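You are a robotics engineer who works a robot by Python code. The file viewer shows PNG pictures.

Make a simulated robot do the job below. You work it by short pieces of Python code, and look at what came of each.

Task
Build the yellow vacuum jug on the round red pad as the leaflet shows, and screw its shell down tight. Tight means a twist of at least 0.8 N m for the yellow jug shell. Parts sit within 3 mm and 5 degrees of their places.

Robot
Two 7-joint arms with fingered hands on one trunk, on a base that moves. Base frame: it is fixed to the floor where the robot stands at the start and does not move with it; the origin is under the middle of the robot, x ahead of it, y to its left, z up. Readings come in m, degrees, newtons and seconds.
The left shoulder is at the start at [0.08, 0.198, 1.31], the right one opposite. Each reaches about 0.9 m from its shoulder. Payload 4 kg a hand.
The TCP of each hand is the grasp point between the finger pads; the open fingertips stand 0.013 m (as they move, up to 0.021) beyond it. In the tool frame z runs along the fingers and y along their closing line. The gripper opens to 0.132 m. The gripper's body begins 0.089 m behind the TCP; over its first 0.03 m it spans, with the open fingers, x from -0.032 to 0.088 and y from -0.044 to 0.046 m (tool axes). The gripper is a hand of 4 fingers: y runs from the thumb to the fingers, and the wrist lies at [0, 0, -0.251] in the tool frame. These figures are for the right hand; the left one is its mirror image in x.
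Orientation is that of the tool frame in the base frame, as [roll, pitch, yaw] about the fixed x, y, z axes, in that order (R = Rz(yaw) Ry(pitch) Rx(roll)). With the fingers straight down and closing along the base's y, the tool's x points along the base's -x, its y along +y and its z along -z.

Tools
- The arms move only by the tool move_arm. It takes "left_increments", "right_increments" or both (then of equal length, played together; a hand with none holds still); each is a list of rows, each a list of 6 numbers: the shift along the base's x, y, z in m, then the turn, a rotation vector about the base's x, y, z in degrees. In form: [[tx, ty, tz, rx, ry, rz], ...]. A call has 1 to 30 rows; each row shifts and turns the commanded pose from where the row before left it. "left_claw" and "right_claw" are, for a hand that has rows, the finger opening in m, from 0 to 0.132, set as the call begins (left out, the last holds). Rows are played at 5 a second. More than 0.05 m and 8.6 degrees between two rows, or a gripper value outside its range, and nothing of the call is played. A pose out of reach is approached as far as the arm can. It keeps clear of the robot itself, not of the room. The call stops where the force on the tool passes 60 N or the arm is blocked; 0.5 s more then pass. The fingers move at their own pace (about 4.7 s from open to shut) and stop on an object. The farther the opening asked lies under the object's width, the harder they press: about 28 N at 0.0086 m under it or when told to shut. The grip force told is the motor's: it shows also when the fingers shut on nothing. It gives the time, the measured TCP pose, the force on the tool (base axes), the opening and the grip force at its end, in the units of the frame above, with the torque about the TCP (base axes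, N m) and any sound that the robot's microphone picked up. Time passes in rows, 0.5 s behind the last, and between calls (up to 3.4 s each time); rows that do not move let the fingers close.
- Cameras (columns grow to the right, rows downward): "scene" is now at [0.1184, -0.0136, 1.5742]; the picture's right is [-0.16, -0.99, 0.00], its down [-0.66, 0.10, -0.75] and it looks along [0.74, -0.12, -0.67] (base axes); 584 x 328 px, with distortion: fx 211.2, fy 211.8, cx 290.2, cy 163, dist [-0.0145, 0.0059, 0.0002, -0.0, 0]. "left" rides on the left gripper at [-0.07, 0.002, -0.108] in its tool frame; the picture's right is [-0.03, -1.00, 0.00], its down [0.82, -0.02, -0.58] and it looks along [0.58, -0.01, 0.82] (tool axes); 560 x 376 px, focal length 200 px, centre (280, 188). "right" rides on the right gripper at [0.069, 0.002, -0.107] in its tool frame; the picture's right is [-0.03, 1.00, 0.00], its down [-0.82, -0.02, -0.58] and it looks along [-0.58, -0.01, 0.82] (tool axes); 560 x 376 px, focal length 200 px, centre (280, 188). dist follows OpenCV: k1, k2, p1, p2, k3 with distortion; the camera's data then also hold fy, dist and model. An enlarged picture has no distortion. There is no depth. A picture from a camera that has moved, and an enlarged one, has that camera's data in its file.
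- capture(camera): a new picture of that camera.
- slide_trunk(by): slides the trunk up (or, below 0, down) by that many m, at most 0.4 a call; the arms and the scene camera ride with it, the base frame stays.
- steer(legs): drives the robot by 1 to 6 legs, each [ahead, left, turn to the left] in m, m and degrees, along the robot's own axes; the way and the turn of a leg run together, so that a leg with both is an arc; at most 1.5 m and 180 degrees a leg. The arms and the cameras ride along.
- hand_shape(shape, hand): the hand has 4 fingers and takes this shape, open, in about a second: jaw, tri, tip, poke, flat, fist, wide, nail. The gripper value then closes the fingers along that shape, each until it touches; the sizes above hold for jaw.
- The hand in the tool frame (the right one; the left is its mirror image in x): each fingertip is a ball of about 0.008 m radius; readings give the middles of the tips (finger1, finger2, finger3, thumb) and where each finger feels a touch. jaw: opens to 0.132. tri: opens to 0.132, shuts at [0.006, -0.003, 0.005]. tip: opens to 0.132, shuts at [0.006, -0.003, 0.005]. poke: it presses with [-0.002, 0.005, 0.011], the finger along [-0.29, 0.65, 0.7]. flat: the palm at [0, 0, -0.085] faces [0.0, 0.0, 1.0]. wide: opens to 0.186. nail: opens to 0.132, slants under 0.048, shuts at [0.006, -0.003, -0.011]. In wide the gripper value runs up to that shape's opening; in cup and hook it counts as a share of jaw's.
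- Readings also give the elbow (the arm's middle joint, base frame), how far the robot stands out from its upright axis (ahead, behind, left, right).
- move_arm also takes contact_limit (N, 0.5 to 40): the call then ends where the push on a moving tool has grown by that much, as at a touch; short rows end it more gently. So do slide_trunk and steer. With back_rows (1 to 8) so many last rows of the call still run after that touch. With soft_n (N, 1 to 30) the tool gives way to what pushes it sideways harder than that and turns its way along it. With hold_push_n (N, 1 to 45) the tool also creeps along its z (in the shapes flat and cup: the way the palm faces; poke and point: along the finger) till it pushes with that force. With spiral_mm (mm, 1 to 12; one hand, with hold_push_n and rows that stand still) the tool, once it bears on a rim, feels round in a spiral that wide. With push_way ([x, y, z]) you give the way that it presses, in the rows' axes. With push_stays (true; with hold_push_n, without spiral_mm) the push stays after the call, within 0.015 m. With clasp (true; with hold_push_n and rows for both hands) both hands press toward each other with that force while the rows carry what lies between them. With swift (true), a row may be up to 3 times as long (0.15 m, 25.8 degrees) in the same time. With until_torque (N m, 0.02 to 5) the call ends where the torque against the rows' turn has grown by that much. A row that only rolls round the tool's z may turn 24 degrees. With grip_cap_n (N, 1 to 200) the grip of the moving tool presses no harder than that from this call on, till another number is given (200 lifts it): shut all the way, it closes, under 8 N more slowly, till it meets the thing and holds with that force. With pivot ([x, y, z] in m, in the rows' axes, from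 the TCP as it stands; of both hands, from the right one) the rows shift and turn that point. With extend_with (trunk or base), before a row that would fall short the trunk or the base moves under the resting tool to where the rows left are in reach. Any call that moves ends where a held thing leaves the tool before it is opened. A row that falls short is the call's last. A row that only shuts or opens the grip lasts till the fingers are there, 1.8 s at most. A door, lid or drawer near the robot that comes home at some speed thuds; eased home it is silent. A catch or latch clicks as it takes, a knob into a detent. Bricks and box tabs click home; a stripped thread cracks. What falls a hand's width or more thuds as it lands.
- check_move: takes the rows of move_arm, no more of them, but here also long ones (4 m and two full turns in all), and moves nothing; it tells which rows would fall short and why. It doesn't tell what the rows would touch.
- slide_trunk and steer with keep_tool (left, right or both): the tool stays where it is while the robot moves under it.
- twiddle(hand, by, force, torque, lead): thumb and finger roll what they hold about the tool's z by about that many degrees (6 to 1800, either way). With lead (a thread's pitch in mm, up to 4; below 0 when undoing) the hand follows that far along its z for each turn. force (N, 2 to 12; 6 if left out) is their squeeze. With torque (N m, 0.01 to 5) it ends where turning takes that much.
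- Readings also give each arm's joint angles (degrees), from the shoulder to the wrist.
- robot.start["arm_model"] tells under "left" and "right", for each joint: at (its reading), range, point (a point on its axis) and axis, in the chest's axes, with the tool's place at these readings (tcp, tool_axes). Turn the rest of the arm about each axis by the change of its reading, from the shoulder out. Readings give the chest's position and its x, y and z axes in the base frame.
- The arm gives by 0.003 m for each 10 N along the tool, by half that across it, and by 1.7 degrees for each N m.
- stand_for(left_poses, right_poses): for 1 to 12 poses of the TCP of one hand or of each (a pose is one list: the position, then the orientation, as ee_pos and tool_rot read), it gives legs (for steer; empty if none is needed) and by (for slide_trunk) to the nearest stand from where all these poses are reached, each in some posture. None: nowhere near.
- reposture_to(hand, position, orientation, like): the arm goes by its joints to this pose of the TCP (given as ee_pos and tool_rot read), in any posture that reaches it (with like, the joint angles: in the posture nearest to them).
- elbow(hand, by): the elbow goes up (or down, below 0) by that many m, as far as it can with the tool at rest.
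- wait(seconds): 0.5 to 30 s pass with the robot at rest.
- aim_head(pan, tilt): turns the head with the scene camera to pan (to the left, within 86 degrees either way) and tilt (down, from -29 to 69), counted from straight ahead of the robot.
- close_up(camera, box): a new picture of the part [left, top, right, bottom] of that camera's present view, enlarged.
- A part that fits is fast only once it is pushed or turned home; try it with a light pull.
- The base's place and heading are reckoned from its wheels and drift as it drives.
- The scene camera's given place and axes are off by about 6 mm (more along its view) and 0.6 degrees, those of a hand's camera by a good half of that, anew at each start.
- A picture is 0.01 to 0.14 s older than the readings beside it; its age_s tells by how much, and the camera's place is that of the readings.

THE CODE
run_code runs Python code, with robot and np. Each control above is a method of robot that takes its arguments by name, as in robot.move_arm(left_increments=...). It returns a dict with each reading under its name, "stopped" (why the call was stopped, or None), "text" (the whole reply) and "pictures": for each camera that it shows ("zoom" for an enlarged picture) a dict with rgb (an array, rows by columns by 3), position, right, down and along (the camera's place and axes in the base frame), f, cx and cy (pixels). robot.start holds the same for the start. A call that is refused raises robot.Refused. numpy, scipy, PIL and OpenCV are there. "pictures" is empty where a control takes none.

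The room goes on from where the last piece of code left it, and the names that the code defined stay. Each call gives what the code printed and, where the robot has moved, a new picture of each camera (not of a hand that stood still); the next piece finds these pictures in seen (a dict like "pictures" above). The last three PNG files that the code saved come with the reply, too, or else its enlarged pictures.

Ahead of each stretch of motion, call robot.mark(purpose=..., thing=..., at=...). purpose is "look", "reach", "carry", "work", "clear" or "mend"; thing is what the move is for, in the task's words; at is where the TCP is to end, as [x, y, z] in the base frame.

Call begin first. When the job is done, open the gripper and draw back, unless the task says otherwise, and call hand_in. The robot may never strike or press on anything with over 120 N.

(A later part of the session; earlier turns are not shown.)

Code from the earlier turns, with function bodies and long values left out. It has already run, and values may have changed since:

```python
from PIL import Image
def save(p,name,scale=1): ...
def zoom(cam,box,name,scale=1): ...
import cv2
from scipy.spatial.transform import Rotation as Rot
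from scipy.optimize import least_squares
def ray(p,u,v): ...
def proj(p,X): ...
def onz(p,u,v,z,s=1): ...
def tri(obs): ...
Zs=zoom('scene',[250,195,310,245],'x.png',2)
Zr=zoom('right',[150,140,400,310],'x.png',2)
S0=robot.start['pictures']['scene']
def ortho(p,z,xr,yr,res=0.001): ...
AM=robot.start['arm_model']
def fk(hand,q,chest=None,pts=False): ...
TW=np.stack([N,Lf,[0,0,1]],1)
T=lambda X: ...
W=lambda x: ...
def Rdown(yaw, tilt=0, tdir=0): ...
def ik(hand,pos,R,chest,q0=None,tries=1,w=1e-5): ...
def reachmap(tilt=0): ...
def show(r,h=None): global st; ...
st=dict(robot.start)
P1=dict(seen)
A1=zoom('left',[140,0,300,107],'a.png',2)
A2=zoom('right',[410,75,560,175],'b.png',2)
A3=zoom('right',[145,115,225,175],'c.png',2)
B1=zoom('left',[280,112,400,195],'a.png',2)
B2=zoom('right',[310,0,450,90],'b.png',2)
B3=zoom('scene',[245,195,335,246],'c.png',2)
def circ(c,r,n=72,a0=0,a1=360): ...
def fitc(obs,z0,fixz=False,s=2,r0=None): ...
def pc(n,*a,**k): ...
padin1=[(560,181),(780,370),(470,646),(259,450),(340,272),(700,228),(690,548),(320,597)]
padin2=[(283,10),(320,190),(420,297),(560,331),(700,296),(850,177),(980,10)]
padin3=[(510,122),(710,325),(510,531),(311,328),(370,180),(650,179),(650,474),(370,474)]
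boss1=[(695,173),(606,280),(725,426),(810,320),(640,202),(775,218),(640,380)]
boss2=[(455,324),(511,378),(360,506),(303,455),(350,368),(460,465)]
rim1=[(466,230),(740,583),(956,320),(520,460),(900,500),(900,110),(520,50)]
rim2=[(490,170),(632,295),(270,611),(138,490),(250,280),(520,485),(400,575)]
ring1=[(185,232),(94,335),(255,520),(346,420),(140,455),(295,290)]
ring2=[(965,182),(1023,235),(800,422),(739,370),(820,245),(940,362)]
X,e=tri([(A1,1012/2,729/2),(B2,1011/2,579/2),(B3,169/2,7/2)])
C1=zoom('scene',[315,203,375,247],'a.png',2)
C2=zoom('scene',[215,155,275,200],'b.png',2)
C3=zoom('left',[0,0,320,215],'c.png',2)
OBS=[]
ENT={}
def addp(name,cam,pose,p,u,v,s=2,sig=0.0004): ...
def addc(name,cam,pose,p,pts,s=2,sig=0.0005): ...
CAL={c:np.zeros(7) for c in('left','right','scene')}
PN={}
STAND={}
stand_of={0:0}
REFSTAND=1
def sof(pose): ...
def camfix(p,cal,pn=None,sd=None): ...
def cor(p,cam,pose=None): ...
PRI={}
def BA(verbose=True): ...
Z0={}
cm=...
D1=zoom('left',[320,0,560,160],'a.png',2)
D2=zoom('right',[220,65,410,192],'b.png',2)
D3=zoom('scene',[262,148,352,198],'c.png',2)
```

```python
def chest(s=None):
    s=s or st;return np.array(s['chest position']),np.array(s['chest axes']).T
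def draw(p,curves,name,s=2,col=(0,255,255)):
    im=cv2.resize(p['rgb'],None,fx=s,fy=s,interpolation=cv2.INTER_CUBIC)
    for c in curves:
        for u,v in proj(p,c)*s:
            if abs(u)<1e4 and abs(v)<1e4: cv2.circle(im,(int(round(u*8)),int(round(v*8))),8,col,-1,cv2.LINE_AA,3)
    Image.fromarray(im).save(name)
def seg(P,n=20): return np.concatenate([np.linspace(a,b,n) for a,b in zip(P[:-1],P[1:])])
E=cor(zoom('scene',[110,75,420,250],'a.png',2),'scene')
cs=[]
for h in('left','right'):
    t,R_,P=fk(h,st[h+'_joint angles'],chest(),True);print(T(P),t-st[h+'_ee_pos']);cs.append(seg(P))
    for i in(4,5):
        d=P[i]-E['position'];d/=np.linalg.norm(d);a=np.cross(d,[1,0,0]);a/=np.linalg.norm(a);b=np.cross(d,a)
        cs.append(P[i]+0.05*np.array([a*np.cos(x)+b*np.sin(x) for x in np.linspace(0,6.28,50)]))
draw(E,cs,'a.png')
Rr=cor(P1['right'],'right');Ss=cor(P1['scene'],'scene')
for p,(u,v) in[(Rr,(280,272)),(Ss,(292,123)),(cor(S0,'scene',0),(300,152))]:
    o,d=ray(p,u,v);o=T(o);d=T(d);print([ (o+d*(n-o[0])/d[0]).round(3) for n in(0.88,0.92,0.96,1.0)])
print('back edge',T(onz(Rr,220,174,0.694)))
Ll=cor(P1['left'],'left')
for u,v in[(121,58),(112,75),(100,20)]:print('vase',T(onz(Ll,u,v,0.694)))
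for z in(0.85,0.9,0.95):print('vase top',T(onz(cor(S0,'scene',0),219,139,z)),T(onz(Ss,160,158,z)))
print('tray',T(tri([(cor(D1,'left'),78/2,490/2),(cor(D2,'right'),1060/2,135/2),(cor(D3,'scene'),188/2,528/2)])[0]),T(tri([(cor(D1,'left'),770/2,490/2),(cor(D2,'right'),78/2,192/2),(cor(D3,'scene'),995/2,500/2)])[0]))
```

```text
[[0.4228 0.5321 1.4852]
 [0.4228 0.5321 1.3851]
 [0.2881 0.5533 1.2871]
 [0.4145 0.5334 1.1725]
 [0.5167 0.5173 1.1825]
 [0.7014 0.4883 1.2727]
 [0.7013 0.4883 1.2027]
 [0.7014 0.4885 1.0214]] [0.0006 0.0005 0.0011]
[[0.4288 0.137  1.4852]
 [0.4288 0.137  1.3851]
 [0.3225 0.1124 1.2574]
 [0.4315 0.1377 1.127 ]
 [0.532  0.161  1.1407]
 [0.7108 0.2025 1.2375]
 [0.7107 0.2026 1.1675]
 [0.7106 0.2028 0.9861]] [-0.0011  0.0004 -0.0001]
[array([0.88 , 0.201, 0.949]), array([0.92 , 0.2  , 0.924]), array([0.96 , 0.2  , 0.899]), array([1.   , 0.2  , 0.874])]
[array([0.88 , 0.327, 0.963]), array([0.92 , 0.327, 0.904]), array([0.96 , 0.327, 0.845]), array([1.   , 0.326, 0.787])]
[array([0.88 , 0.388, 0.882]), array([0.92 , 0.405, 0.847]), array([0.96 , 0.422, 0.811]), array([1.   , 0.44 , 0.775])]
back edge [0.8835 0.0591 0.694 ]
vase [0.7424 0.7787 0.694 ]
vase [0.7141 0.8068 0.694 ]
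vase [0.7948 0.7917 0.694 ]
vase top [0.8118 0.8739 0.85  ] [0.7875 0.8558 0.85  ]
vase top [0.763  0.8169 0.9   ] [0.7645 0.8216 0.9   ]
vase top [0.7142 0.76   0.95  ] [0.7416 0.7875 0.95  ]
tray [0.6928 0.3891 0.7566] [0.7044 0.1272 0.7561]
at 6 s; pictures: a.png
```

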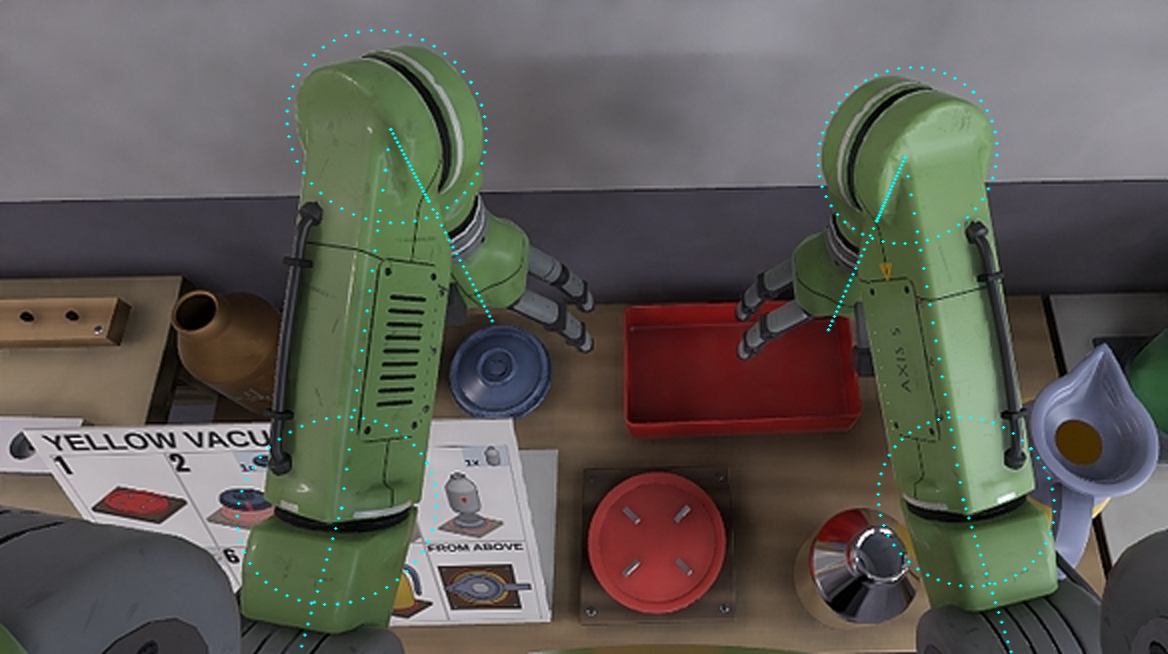

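```python
from scipy.interpolate import PchipInterpolator, CubicSpline
YAW0=-35.3
def pose(h): return np.array(st[h+'_ee_pos']),Rot.from_euler('xyz',st[h+'_tool_rot'],degrees=True).as_matrix()
def Rt(yaw,tilt=0,tdir=0): return Rdown(YAW0+yaw,tilt,YAW0+tdir)
def yawof(R): return (np.degrees(np.arctan2(-R[0,1],R[1,1]))-YAW0+180)%360-180
def plan(h,wps,R1=None,v=0.035,wv=7.5,n=None,start=None,rs=(0,1),turn=None):
    p0,R0=start or pose(h);P=np.array([p0]+[W(w) for w in wps])
    d=np.r_[0,np.cumsum(np.maximum(np.linalg.norm(np.diff(P,axis=0),axis=1),1e-6))]
    cs=PchipInterpolator(d/d[-1],P@TW)
    rv=np.zeros(3) if R1 is None else Rot.from_matrix(R1@R0.T).as_rotvec()
    if turn is not None and np.sign(rv[2])!=np.sign(turn): rv=rv*(1-2*np.pi/np.linalg.norm(rv))
    def gen(n):
        t=(np.arange(n)+0.5)/n;w=np.minimum(1,np.minimum(t,1-t)/min(0.5,2.5/n)+0.1);s=np.r_[0,np.cumsum(w)]/w.sum()
        Q=cs(s)@TW.T;u=np.clip((s-rs[0])/(rs[1]-rs[0]),0,1)
        return np.c_[np.diff(Q,axis=0),np.degrees(np.outer(np.diff(u),rv))]
    k=n or 1
    while True:
        rows=gen(k)
        if np.linalg.norm(rows[:,:3],axis=1).max()<=v and np.linalg.norm(rows[:,3:],axis=1).max()<=wv: return rows
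        k+=1
def dseg(P,a,b):
    a=np.array(a);b=np.array(b);t=np.clip((P-a)@(b-a)/max((b-a)@(b-a),1e-9),0,1);return np.linalg.norm(P-a-t[:,None]*(b-a),axis=1).min()
OBST={'leaf':((0.637,0.478,0.962),(0.622,0.90,0.962))}
def sim(h,rows,ch=None,q=None,start=None,every=3):
    p,R=start or pose(h);q=np.array(st[h+'_joint angles'] if q is None else q);ch=ch or chest()
    for i,r in enumerate(rows):
        p=p+r[:3];R=Rot.from_rotvec(np.radians(r[3:])).as_matrix()@R
        e,q=ik(h,p,R,ch,q);P=T(fk(h,q,ch,True)[2])
        if i%every==0 or i==len(rows)-1: print(i,T(p).round(3),round(e,4),q.round(0),{k:(round(dseg(seg(P[3:6]),*o),3),round(dseg(seg(P[5:8]),*o),3)) for k,o in OBST.items()})
    return q,(p,R)
ch=chest();ch=(ch[0]+[0,0,0.04],ch[1])
r1=plan('left',[(0.765,0.545,0.96),(0.7733,0.555,0.86),(0.7733,0.555,0.713)],Rt(0));q,s=sim('left',r1,ch)
r2=plan('left',[(0.7733,0.55,0.79),(0.76,0.42,0.84),(0.66,0.355,0.84),(0.569,0.357,0.78),(0.569,0.357,0.735)],Rt(0),start=s);q,s=sim('left',r2,ch,q,s)
print(robot.check_move(left_increments=r1.tolist())['text'])
```

```text
0 [0.71  0.495 1.017] 0.0 [  -8.  -47.   78.   81.  120.  147. -142.] {'leaf': (np.float64(0.254), np.float64(0.091))}
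3 [0.763 0.543 0.966] 0.0 [   1.  -31.   67.   71.  129.  136. -142.] {'leaf': (np.float64(0.208), np.float64(0.129))}
6 [0.773 0.555 0.874] 0.0 [   3.  -23.   50.   67.  141.  116. -132.] {'leaf': (np.float64(0.152), np.float64(0.139))}
9 [0.773 0.555 0.777] 0.0 [   3.  -13.   36.   57.  151.   95. -122.] {'leaf': (np.float64(0.091), np.float64(0.139))}
12 [0.773 0.555 0.713] 0.0 [   3.   -4.   25.   47.  157.   80. -117.] {'leaf': (np.float64(0.055), np.float64(0.139))}
0 [0.773 0.555 0.723] 0.0 [   3.   -6.   27.   49.  156.   83. -117.] {'leaf': (np.float64(0.06), np.float64(0.139))}
3 [0.773 0.549 0.793] 0.0 [   2.  -15.   38.   59.  150.   98. -123.] {'leaf': (np.float64(0.101), np.float64(0.139))}
6 [0.768 0.475 0.831] 0.0 [ -10.  -20.   44.   64.  146.  107. -115.] {'leaf': (np.float64(0.125), np.float64(0.131))}
9 [0.747 0.4   0.84 ] 0.0 [ -23.  -20.   45.   65.  145.  109. -103.] {'leaf': (np.float64(0.134), np.float64(0.135))}
12 [0.668 0.356 0.84 ] 0.0 [-37. -29.  45.  75. 145. 110. -90.] {'leaf': (np.float64(0.153), np.float64(0.126))}
15 [0.586 0.356 0.808] 0.0 [-48. -38.  40.  82. 149. 101. -74.] {'leaf': (np.float64(0.158), np.float64(0.132))}
18 [0.569 0.357 0.744] 0.0 [-51. -32.  32.  74. 154.  88. -66.] {'leaf': (np.float64(0.138), np.float64(0.139))}
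19 [0.569 0.357 0.735] 0.0 [-51. -31.  31.  73. 155.  86. -65.] {'leaf': (np.float64(0.135), np.float64(0.139))}
every row is in reach
left fingertips at the last pose, as now bent (base frame): [[1.008, 0.056, 0.709], [0.979, 0.077, 0.709], [0.893, -0.044, 0.709], [0.923, -0.065, 0.709]]
at 6 s; pictures: scene
```

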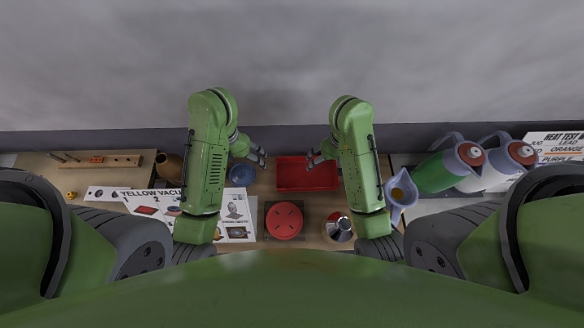

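```python
def family(h,pT,R,ch,q0):
    lo,hi=np.array(AM[h]['range']).T;out=[]
    for j4 in (5,15,25,35,45,55):
        def f(q):
            t,R_=fk(h,q,ch);return np.r_[t-W(pT),0.3*Rot.from_matrix(R_@R.T).as_rotvec(),1e-3*(q[3]-j4)]
        r=least_squares(f,np.clip(q0,lo+2,hi-2),bounds=(lo+1,hi-1),x_scale=50);q=r.x
        if np.linalg.norm(r.fun)<1e-3:
            P=T(fk(h,q,ch,True)[2]);print('   ',q.round(0),'elbow',P[3].round(3),'clear',round(dseg(seg(P[3:6]),*OBST['leaf']),3))
for nm,pT in(('base',(0.7733,0.555,0.713)),('ring',(0.752,0.681,0.708))):
    for tilt in (0,5,10,15):
        print(nm,tilt);family('left',pT,Rt(0,tilt,180),ch,np.array([3,-4,25,47,157,80,-117.]))
```

```text
base 0
    [   3.   -8.   56.    5.  163.   63. -111.] elbow [0.55  0.54  1.174] clear 0.084
    [   3.   -9.   51.   15.  162.   67. -112.] elbow [0.536 0.54  1.159] clear 0.077
    [   3.   -9.   45.   25.  160.   72. -114.] elbow [0.525 0.539 1.144] clear 0.07
    [   3.   -7.   36.   35.  159.   76. -115.] elbow [0.515 0.538 1.13 ] clear 0.063
    [   3.   -4.   27.   45.  157.   79. -116.] elbow [0.507 0.538 1.116] clear 0.056
    [   3.   -0.   15.   55.  156.   83. -117.] elbow [0.5   0.537 1.104] clear 0.05
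base 5
    [   3.   -0.   49.    5.  161.   69. -112.] elbow [0.571 0.541 1.173] clear 0.097
    [   3.   -2.   44.   15.  159.   74. -114.] elbow [0.558 0.54  1.158] clear 0.088
    [   3.   -1.   38.   25.  158.   78. -115.] elbow [0.546 0.54  1.143] clear 0.079
    [   3.    0.   29.   35.  156.   82. -117.] elbow [0.537 0.539 1.128] clear 0.071
    [   3.    3.   19.   45.  155.   86. -118.] elbow [0.529 0.539 1.115] clear 0.064
    [   3.    8.    6.   55.  154.   88. -119.] elbow [0.523 0.538 1.105] clear 0.058
base 10
    [   2.    8.   40.    5.  159.   74. -114.] elbow [0.596 0.542 1.173] clear 0.109
    [   2.    7.   35.   15.  157.   79. -115.] elbow [0.582 0.541 1.157] clear 0.099
    [   2.    7.   28.   25.  155.   83. -117.] elbow [0.57  0.541 1.143] clear 0.089
    [   2.    9.   20.   35.  154.   87. -119.] elbow [0.56  0.54  1.129] clear 0.08
    [   2.   13.    8.   45.  153.   91. -120.] elbow [0.553 0.54  1.117] clear 0.073
    [   2.   19.   -6.   55.  152.   93. -121.] elbow [0.549 0.539 1.11 ] clear 0.069
base 15
    [   2.   20.   26.    5.  157.   78. -115.] elbow [0.625 0.543 1.176] clear 0.124
    [   2.   18.   23.   15.  155.   83. -117.] elbow [0.609 0.542 1.16 ] clear 0.112
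    [   2.   18.   16.   25.  154.   88. -118.] elbow [0.597 0.542 1.145] clear 0.101
    [   2.   20.    6.   35.  152.   91. -120.] elbow [0.588 0.541 1.133] clear 0.092
    [   2.   26.   -8.   45.  151.   93. -121.] elbow [0.583 0.541 1.126] clear 0.087
ring 0
    [  23.   -3.   51.    5.  163.   62. -131.] elbow [0.549 0.589 1.171] clear 0.075
    [  23.   -4.   46.   15.  162.   67. -133.] elbow [0.537 0.584 1.157] clear 0.068
    [  23.   -4.   40.   25.  160.   71. -134.] elbow [0.527 0.579 1.142] clear 0.062
    [  23.   -3.   31.   35.  159.   75. -135.] elbow [0.518 0.575 1.127] clear 0.056
    [  23.    0.   21.   45.  158.   79. -137.] elbow [0.51  0.572 1.114] clear 0.05
    [  23.    5.    9.   55.  157.   81. -138.] elbow [0.505 0.569 1.103] clear 0.045
ring 5
    [  22.    4.   44.    5.  159.   67. -130.] elbow [0.57  0.595 1.172] clear 0.088
    [  22.    3.   39.   15.  158.   72. -132.] elbow [0.557 0.589 1.156] clear 0.08
    [  22.    3.   33.   25.  156.   77. -134.] elbow [0.547 0.585 1.141] clear 0.072
    [  22.    4.   24.   35.  155.   80. -135.] elbow [0.538 0.581 1.127] clear 0.065
    [  22.    8.   13.   45.  154.   84. -136.] elbow [0.531 0.578 1.115] clear 0.059
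    [  22.   13.   -1.   55.  153.   86. -137.] elbow [0.526 0.576 1.106] clear 0.054
ring 10
    [  21.   13.   34.    5.  156.   72. -129.] elbow [0.594 0.6   1.173] clear 0.102
    [  21.   11.   30.   15.  154.   77. -131.] elbow [0.58  0.595 1.157] clear 0.092
    [  21.   11.   23.   25.  153.   81. -133.] elbow [0.569 0.59  1.142] clear 0.083
    [  21.   13.   14.   35.  151.   85. -135.] elbow [0.56  0.587 1.129] clear 0.075
    [  21.   18.    2.   45.  150.   88. -136.] elbow [0.554 0.585 1.119] clear 0.069
    [  21.   26.  -15.   55.  150.   89. -137.] elbow [0.552 0.584 1.115] clear 0.067
ring 15
    [  20.   25.   19.    5.  153.   75. -128.] elbow [0.623 0.608 1.178] clear 0.118
    [  20.   23.   16.   15.  152.   80. -131.] elbow [0.608 0.602 1.161] clear 0.106
    [  20.   23.    9.   25.  150.   84. -133.] elbow [0.596 0.598 1.147] clear 0.097
    [  20.   26.   -2.   35.  149.   88. -134.] elbow [0.588 0.595 1.137] clear 0.089
    [  20.   36.  -21.   45.  149.   88. -134.] elbow [0.588 0.594 1.136] clear 0.089
at 6 s; pictures: none, as the robot has not moved
```

```python
LOG=[]
def rep(r,h):
    st.update(r);LOG.append({k:v for k,v in r.items() if k!='pictures'})
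    known=('left_','right_','clock','trunk travel','robot x','stands out','chest','head pan')
    for l in r['text'].split('\n'):
        if not l.startswith(known) or 'touch' in l or 'mean' in l: print('>>',l)
    for k in ([h] if h!='both' else ['left','right']):
        p,R=pose(k);t,R2,P=fk(k,st[k+'_joint angles'],chest(),True)
        print(k,'t',st['clock'],'stop',r.get('stopped'),'pos',T(p),'fk',T(t),'yaw %.1f'%yawof(R),'z',T(R[:,2]),'\n  F',T(st[k+'_force']).round(1),'M',T(st[k+'_wrist_torque']).round(3),'w',st[k+'_gripper_width'],'grip',st[k+'_finger_force'],'q',st[k+'_joint angles'],'chest',T(st['chest position']),'leaf %.3f'%dseg(seg(T(P)[3:6]),*OBST['leaf']))
    return r
def mv(h,rows,claw=None,**k):
    a={h+'_increments':np.array(rows,float).tolist()}
    if claw is not None:a[h+'_claw']=claw
    return rep(robot.move_arm(**a,**k),h)
def mark(pu,th,at): robot.mark(purpose=pu,thing=th,at=W(at).tolist())
mark('reach','jug base',(0.7733,0.555,0.713))
rep(robot.slide_trunk(by=0.04),'left')
mv('left',plan('left',[(0.765,0.545,0.97),(0.7733,0.555,0.88),(0.7733,0.555,0.785)],Rt(0),v=0.04))
```

```text
left t 7.5 stop None pos [0.7022 0.4881 1.0602] fk [0.699  0.4875 1.0617] yaw 0.8 z [-0.0035 -0.     -1.    ] 
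  F [-0.7  0.5  0.2] M [-0.028  0.005  0.   ] w 0.132 grip 0.1 q [-9.8, -54.8, 91.1, 79.5, 113.0, 156.1, -147.3] chest [0.345  0.3328 1.4234] leaf 0.288
>> left joints allow a turn about the tool's z of: [50.0, -290.0]
left t 10.7 stop None pos [0.77   0.5539 0.7849] fk [0.7683 0.5544 0.7862] yaw -0.2 z [ 0.0035 -0.0018 -1.    ] 
  F [-0.1 -0.2 -0.2] M [-0.039  0.021  0.02 ] w 0.132 grip 0.1 q [3.0, -16.3, 39.1, 58.1, 150.8, 96.7, -123.3] chest [0.3455 0.333  1.4235] leaf 0.096
at 11 s; pictures: scene, right, left
```

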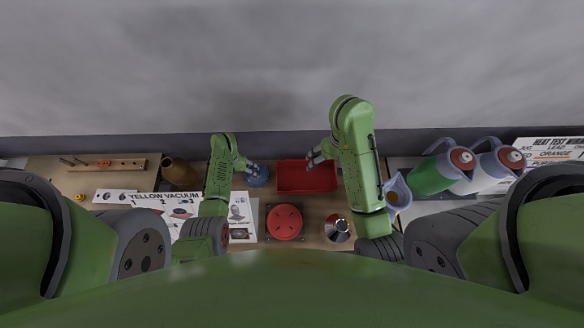

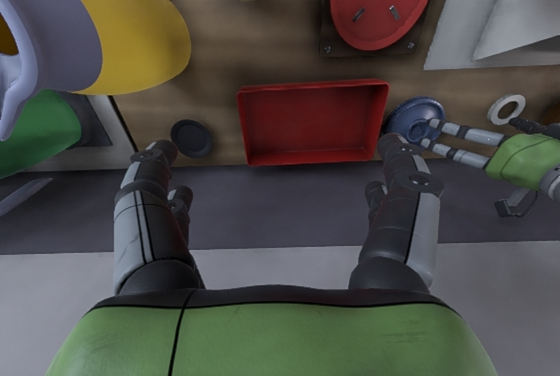

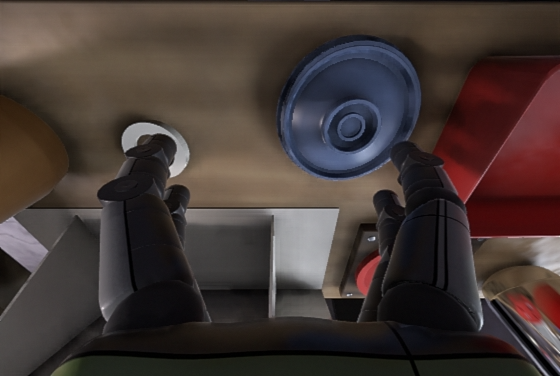

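```python
P2=dict(seen)
E1=zoom('left',[235,28,465,188],'a.png',2)
E2=zoom('right',[380,75,545,180],'b.png',2)
E3=zoom('scene',[190,125,320,198],'c.png',2)
print(LOG[-1]['text'])
```

```text
clock: 10.7
left_ee_pos: [0.9485, 0.0071, 0.7849]
left_tool_rot: [-179.9, 0.2, 144.5]
left_force: [-0.2, -0.1, -0.2]
left_wrist_torque: [-0.02, 0.04, 0.02]
left_gripper_width: 0.132
left_finger_force: 0.1
left_shape: jaw
left_fingertips: [[-0.018, 0.0738, 0.0055], [0.0181, 0.0738, 0.0049], [0.0184, -0.0739, 0.0043], [-0.0178, -0.0735, 0.0053]]
left_joint angles: [3.0, -16.3, 39.1, 58.1, 150.8, 96.7, -123.3]
left_elbow: [0.6962, 0.1614, 1.1205]
right_ee_pos: [0.6973, -0.2464, 1.0256]
right_tool_rot: [180.0, 0.0, 145.5]
right_force: [-0.4, -0.8, -0.7]
right_wrist_torque: [0.0, 0.02, -0.01]
right_gripper_width: 0.1319
right_finger_force: 0.0
right_shape: jaw
right_fingertips: [[0.0182, 0.0741, 0.0051], [-0.0179, 0.0746, 0.0049], [-0.0172, -0.0747, 0.0051], [0.0189, -0.0742, 0.0044]]
right_joint angles: [-12.2, -41.0, 70.0, 88.9, 106.6, 163.0, 28.9]
right_elbow: [0.4301, -0.1371, 1.1673]
left joints allow a turn about the tool's z of: [50.0, -290.0]
trunk travel left (down, up): [-0.835, 0.005]
robot x, y, heading: [0.4732, 0.0702, -34.4]
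stands out: [0.523, 0.275, 0.299, 0.284]
chest position: [0.4744, 0.0721, 1.4235]
chest axes: [[0.8248, -0.5655, -0.0013], [0.5655, 0.8248, -0.0001], [0.0011, -0.0006, 1.0]]
head pan, tilt: [0.0, 66.0]
at 11 s; pictures: a.png, b.png, c.png
```

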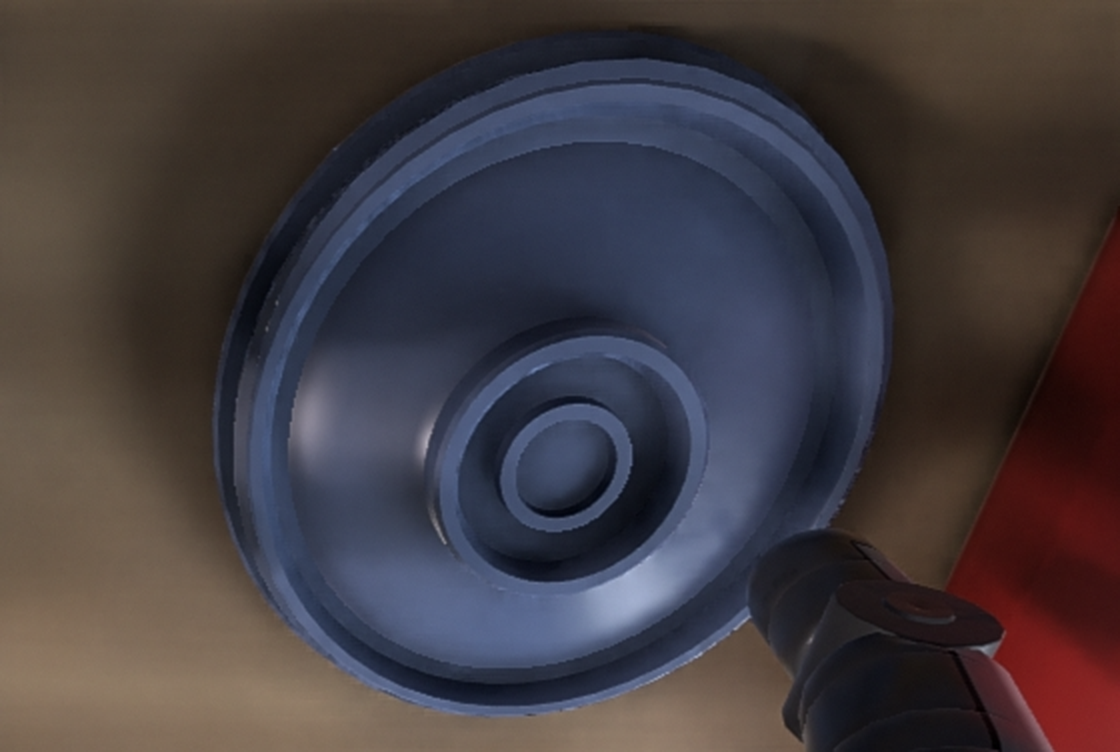

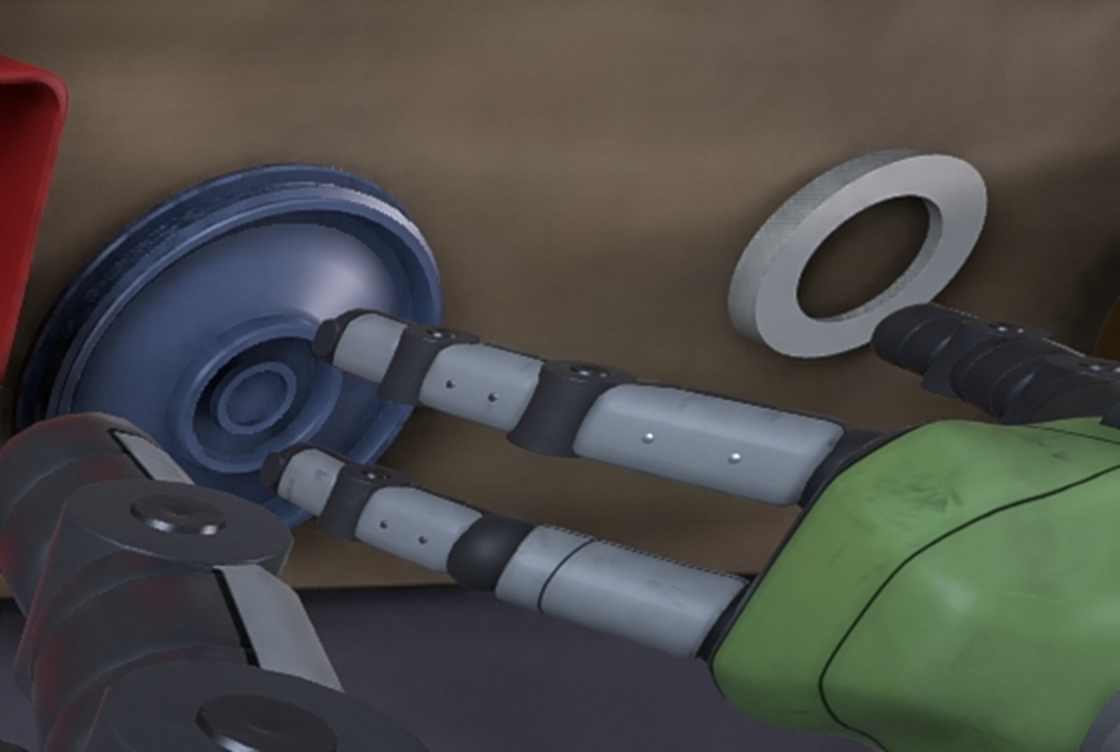

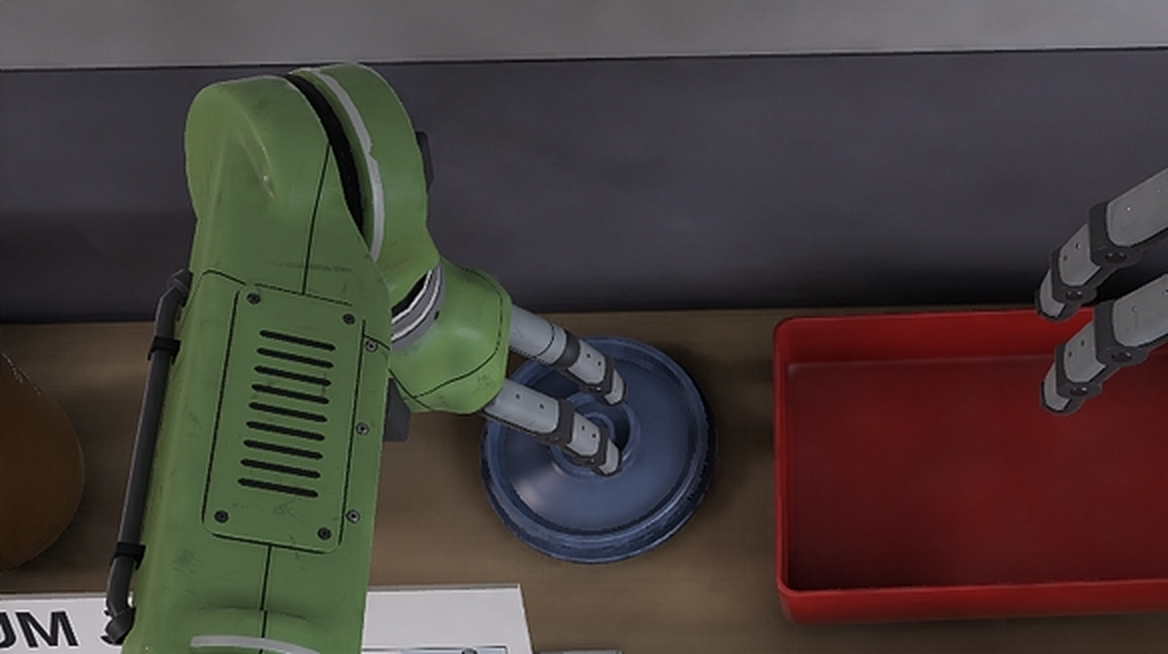

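```python
E4=zoom('left',[300,200,450,304],'a.png',2)
E5=zoom('left',[105,112,215,186],'b.png',2)
E6=zoom('right',[155,110,230,165],'c.png',2)
```

```text
at 11 s; pictures: a.png, b.png, c.png
```

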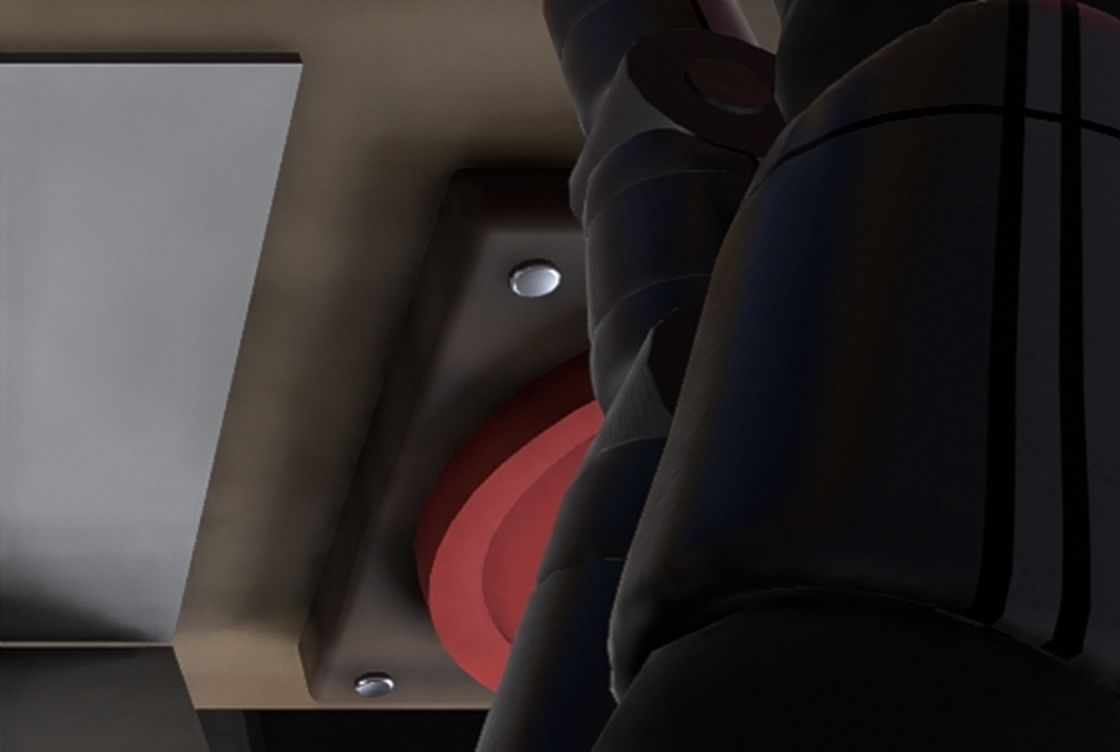

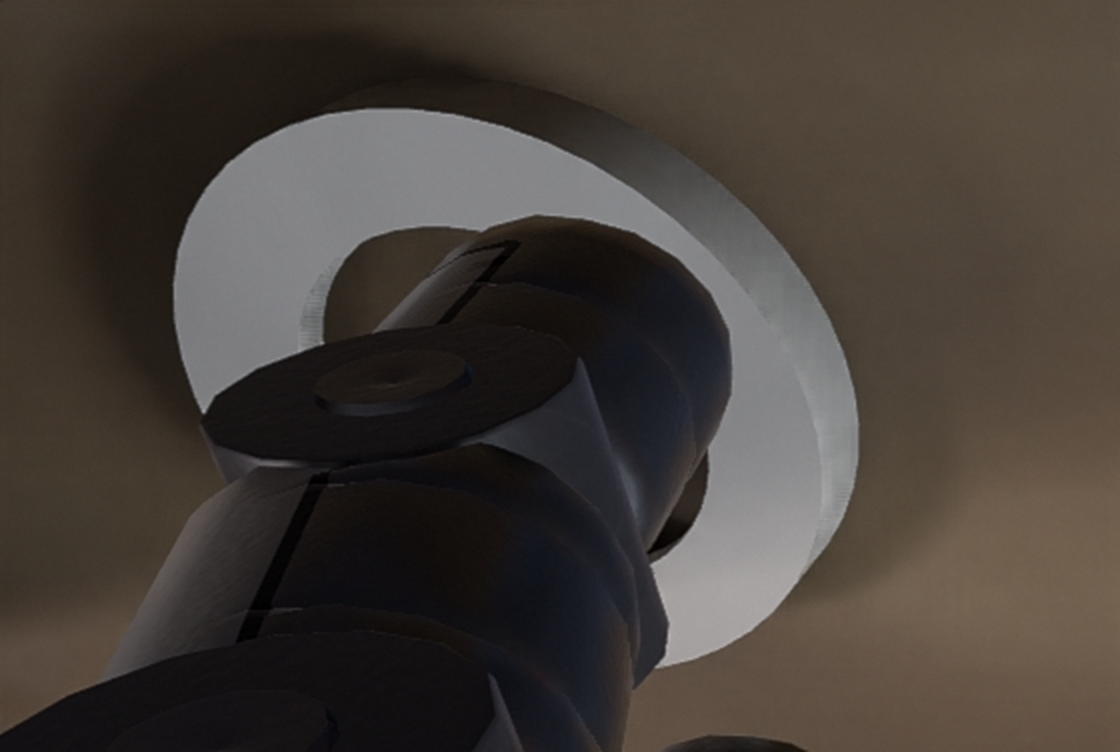

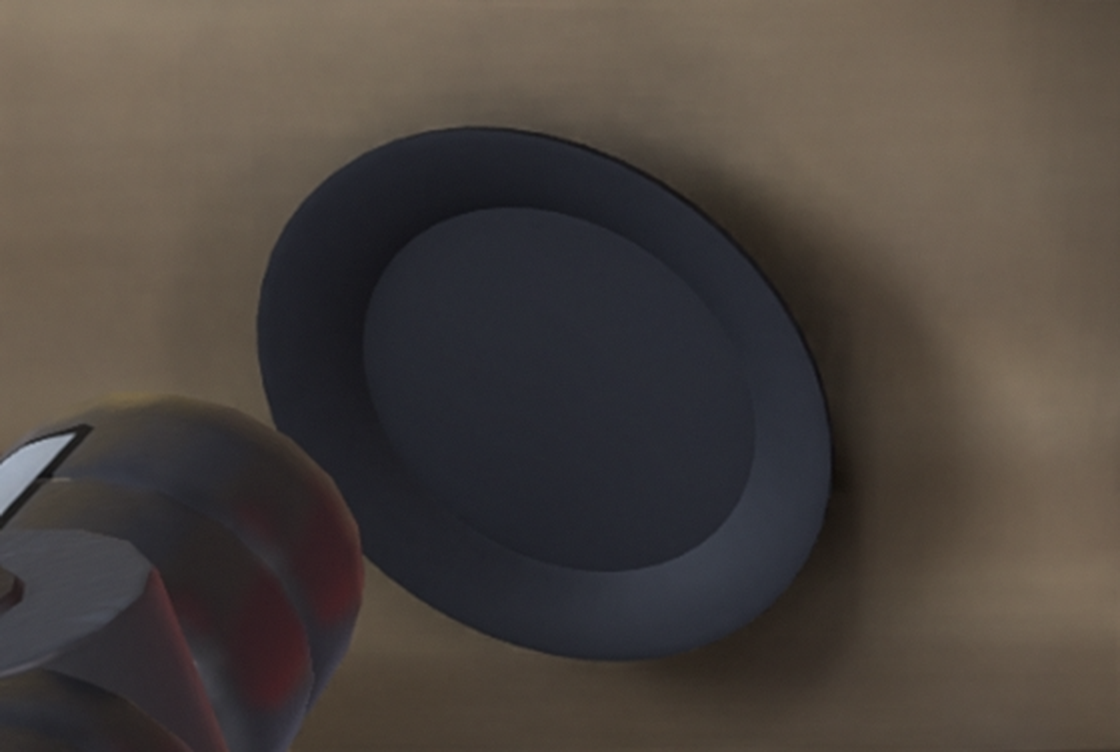

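```python
addp('FL','left',2,E4,535,281);addp('NL','left',2,E4,374,687);addp('standc','left',2,E4,302,64)
addc('ring.out','left',2,E5,[(174,290),(225,165),(385,108),(550,145),(700,245),(822,480),(780,606),(680,663),(197,400)])
addc('ring.bot','left',2,E5,[(859,430),(820,305),(730,195),(845,510)])
addc('ring.out','right',2,E2,[(935,154),(987,205),(812,358),(755,305),(815,208),(940,292)])
addc('ring.in','right',2,E2,[(910,195),(943,228),(832,322),(797,290),(840,222),(905,290)])
addc('base2.boss','left',2,E1,[(605,336),(708,440),(545,594),(440,490),(485,388),(665,545),(675,365),(470,565)])
addp('bossc2','left',2,E1,566,467);addp('bossc2','right',2,E2,257,398)
addc('base2.boss','right',2,E2,[(290,327),(182,430),(232,472),(215,362)])
addc('base2.fl','left',2,E1,[(214,430),(250,275),(340,148),(470,60),(610,29),(770,78),(891,310),(250,575)],sig=0.001)
addc('base2.fl','right',2,E2,[(290,164),(150,212),(50,322),(15,420)],sig=0.001)
addc('base2.fl','scene',2,E3,[(590,563),(480,460),(717,440),(680,525),(510,530)],sig=0.001)
addc('base2.rim','left',2,E1,[(630,83),(250,460),(320,245),(460,124),(868,330),(500,715),(320,640),(800,160)],sig=0.001)
addc('base2.rim','right',2,E2,[(320,200),(441,305),(170,257),(60,400)],sig=0.001)
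addp('leaftop','scene',2,E3,519,584)
addc('cush.out','right',1,A3,[(270,290),(340,175),(480,133),(650,180),(788,311),(837,460),(780,595),(630,648),(440,595)])
addc('cush.out','right',2,E6,[(257,330),(320,185),(480,128),(650,178),(780,305),(831,470),(770,610),(620,660),(440,610),(270,410)])
addc('cush.in','right',1,A3,[(510,209),(380,295),(762,430),(615,561),(720,530),(650,250)])
addc('cush.in','right',2,E6,[(510,207),(363,350),(755,430),(605,571),(710,535),(650,252),(405,245)])
addc('cush.out','left',1,D1,[(1035,260),(1090,322),(1060,175),(1110,110)],sig=0.001)
addc('cush.in','left',1,D1,[(1061,238),(1095,279),(1085,170)],sig=0.001)
BA()
```

```text
left [ 0.0001 -0.0004  0.0029] [ 0.1148  0.2479 -0.1412] -0.0007 +- [0.0018 0.002  0.0023]
right [ 0.0001  0.0026 -0.0081] [ 0.0509  0.1733 -0.0552] -0.0021 +- [0.0017 0.0019 0.0023]
scene [0.0017 0.0025 0.003 ] [-0.5056  0.2218  0.4929] 0.0004 +- [0.0024 0.0032 0.0038]
FL [0.6387 0.4307 0.7172] +- [0.002  0.0018 0.0027]
FR [0.6425 0.2871 0.7177] +- [0.0019 0.0018 0.0028]
NL [0.4954 0.4268 0.7171] +- [0.002  0.0019 0.0028]
NR [0.4992 0.2835 0.7175] +- [0.002  0.0019 0.0028]
ribFL [0.5967 0.3863 0.7243] +- [0.0019 0.0018 0.0027]
ribFR [0.5982 0.3292 0.7248] +- [0.0019 0.0018 0.0027]
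ribNL [0.5399 0.3849 0.7246] +- [0.002  0.0019 0.0027]
ribNR [0.5413 0.3277 0.7245] +- [0.002  0.0018 0.0027]
standc [0.6769 0.4768 0.7025] +- [0.002  0.0019 0.0027]
leaftop [0.6364 0.4766 0.9635] +- [0.0018 0.0018 0.0024]
('sd', 0) [0.0034 0.0037 0.0167]
pad [0.5688 0.357 ] +- [0.002  0.0018]
pad.in [0.722  0.0641] +- [0.0028 0.0003]
base [0.7716 0.5532] +- [0.0021 0.0019]
base.boss [0.7287 0.0235] +- [0.0027 0.0002]
bossc [0.7721 0.5537 0.7259] +- [0.0021 0.0019 0.0028]
base.rim [0.7184 0.0577] +- [0.0028 0.0004]
ring [0.7507 0.678 ] +- [0.0022 0.0021]
ring.out [0.7092 0.0298] +- [0.0028 0.0001]
ring.in [0.7092 0.0189] +- [0.0028 0.0001]
ring.bot [0.6993 0.0297] +- [0.0028 0.0004]
base.fl [0.7005 0.0633] +- [0.0029 0.0004]
base2 [0.7862 0.4946] +- [0.002  0.0019]
base2.boss [0.7296 0.0229] +- [0.0026 0.0002]
bossc2 [0.7865 0.4949 0.7262] +- [0.002  0.0019 0.0027]
base2.fl [0.7059 0.0635] +- [0.0028 0.0003]
base2.rim [0.7186 0.0562] +- [0.0027 0.0004]
cush [0.8059 0.0063] +- [0.0021 0.0024]
cush.out [0.7168 0.0451] +- [0.0031 0.0003]
cush.in [0.7108 0.0312] +- [0.0031 0.0002]
rms 0.55 bad []
at 11 s; pictures: none, as the robot has not moved
```

```python
mark('reach','jug base',(0.7863,0.4947,0.7175))
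rep(robot.elbow(hand='left',by=0.05),'left')
mv('left',plan('left',[(0.785,0.500,0.765),(0.7868,0.4947,0.742)],Rt(0),v=0.025))
```

```text
left t 11.6 stop None pos [0.7701 0.5542 0.785 ] fk [0.77   0.5544 0.7845] yaw -0.2 z [ 0.0035 -0.0018 -1.    ] 
  F [-0.4 -0.6  0.5] M [-0.008 -0.006  0.01 ] w 0.132 grip 0.1 q [3.0, -16.6, 40.7, 55.2, 151.6, 94.6, -122.5] chest [0.3474 0.3325 1.4275] leaf 0.098
>> left joints allow a turn about the tool's z of: [60.0, -280.0]
>> stops so far: 1, the hardest at 95 N
>> stopped in row 5 (left hand): the force on the tool passed its limit at 95 N (the readings are from after the stop); the commanded pose is now the measured one
left t 12.9 stop stopped in row 5 (left hand): the force on the tool passed its limit at 95 N (the readings are from after the stop); the commanded pose is now the measured one pos [0.7835 0.5092 0.7722] fk [0.7836 0.5085 0.7723] yaw 0.0 z [ 0.0052  0.     -1.    ] 
  F [-0.6 -0.4 -0.1] M [-0.019 -0.025 -0.03 ] w 0.132 grip 0.1 q [-4.5, -11.6, 36.9, 51.9, 152.6, 91.9, -113.8] chest [0.3479 0.3326 1.4275] leaf 0.093
at 13 s; hardest force stop 95 N; pictures: scene, left
```

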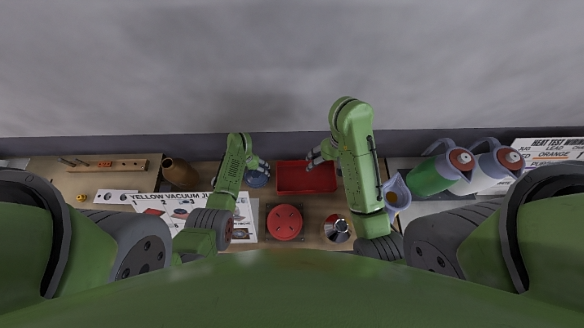

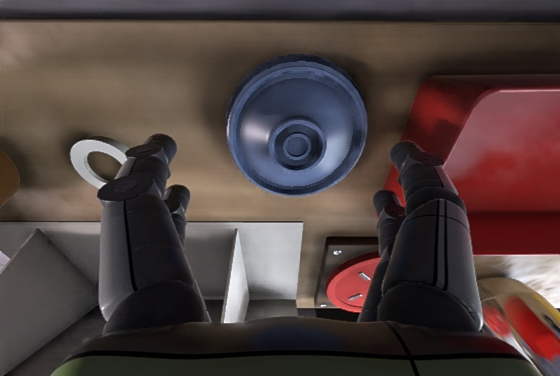

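```python
P3=dict(seen)
F1=zoom('right',[380,110,560,280],'a.png',2)
F2=zoom('scene',[205,120,305,195],'b.png',2)
F3=zoom('left',[180,0,480,200],'c.png',2)
for p,(u,v) in[(cor(P1['right'],'right',1),(280,272)),(cor(P2['right'],'right',2),(280,246)),(cor(E3,'scene',2),(700/2,56/2))]:
    o,d=ray(p,u,v);o=T(o);d=T(d);print([ (o+d*(n-o[0])/d[0]).round(3) for n in(0.88,0.89,0.90,0.91,0.92)])
for u,v in((20,20),(280,22),(540,23)):print(T(onz(cor(P3['left'],'left'),u,v,0.699)))
```

```text
[array([0.88 , 0.202, 0.95 ]), array([0.89 , 0.202, 0.944]), array([0.9  , 0.201, 0.938]), array([0.91 , 0.201, 0.932]), array([0.92 , 0.201, 0.925])]
[array([0.88 , 0.202, 0.949]), array([0.89 , 0.202, 0.941]), array([0.9  , 0.202, 0.933]), array([0.91 , 0.202, 0.925]), array([0.92 , 0.202, 0.917])]
[array([0.88 , 0.422, 0.944]), array([0.89 , 0.424, 0.928]), array([0.9  , 0.426, 0.912]), array([0.91 , 0.428, 0.896]), array([0.92, 0.43, 0.88])]
[0.8629 0.6895 0.699 ]
[0.8671 0.5091 0.699 ]
[0.8718 0.3271 0.699 ]
at 13 s; pictures: a.png, b.png, c.png
```

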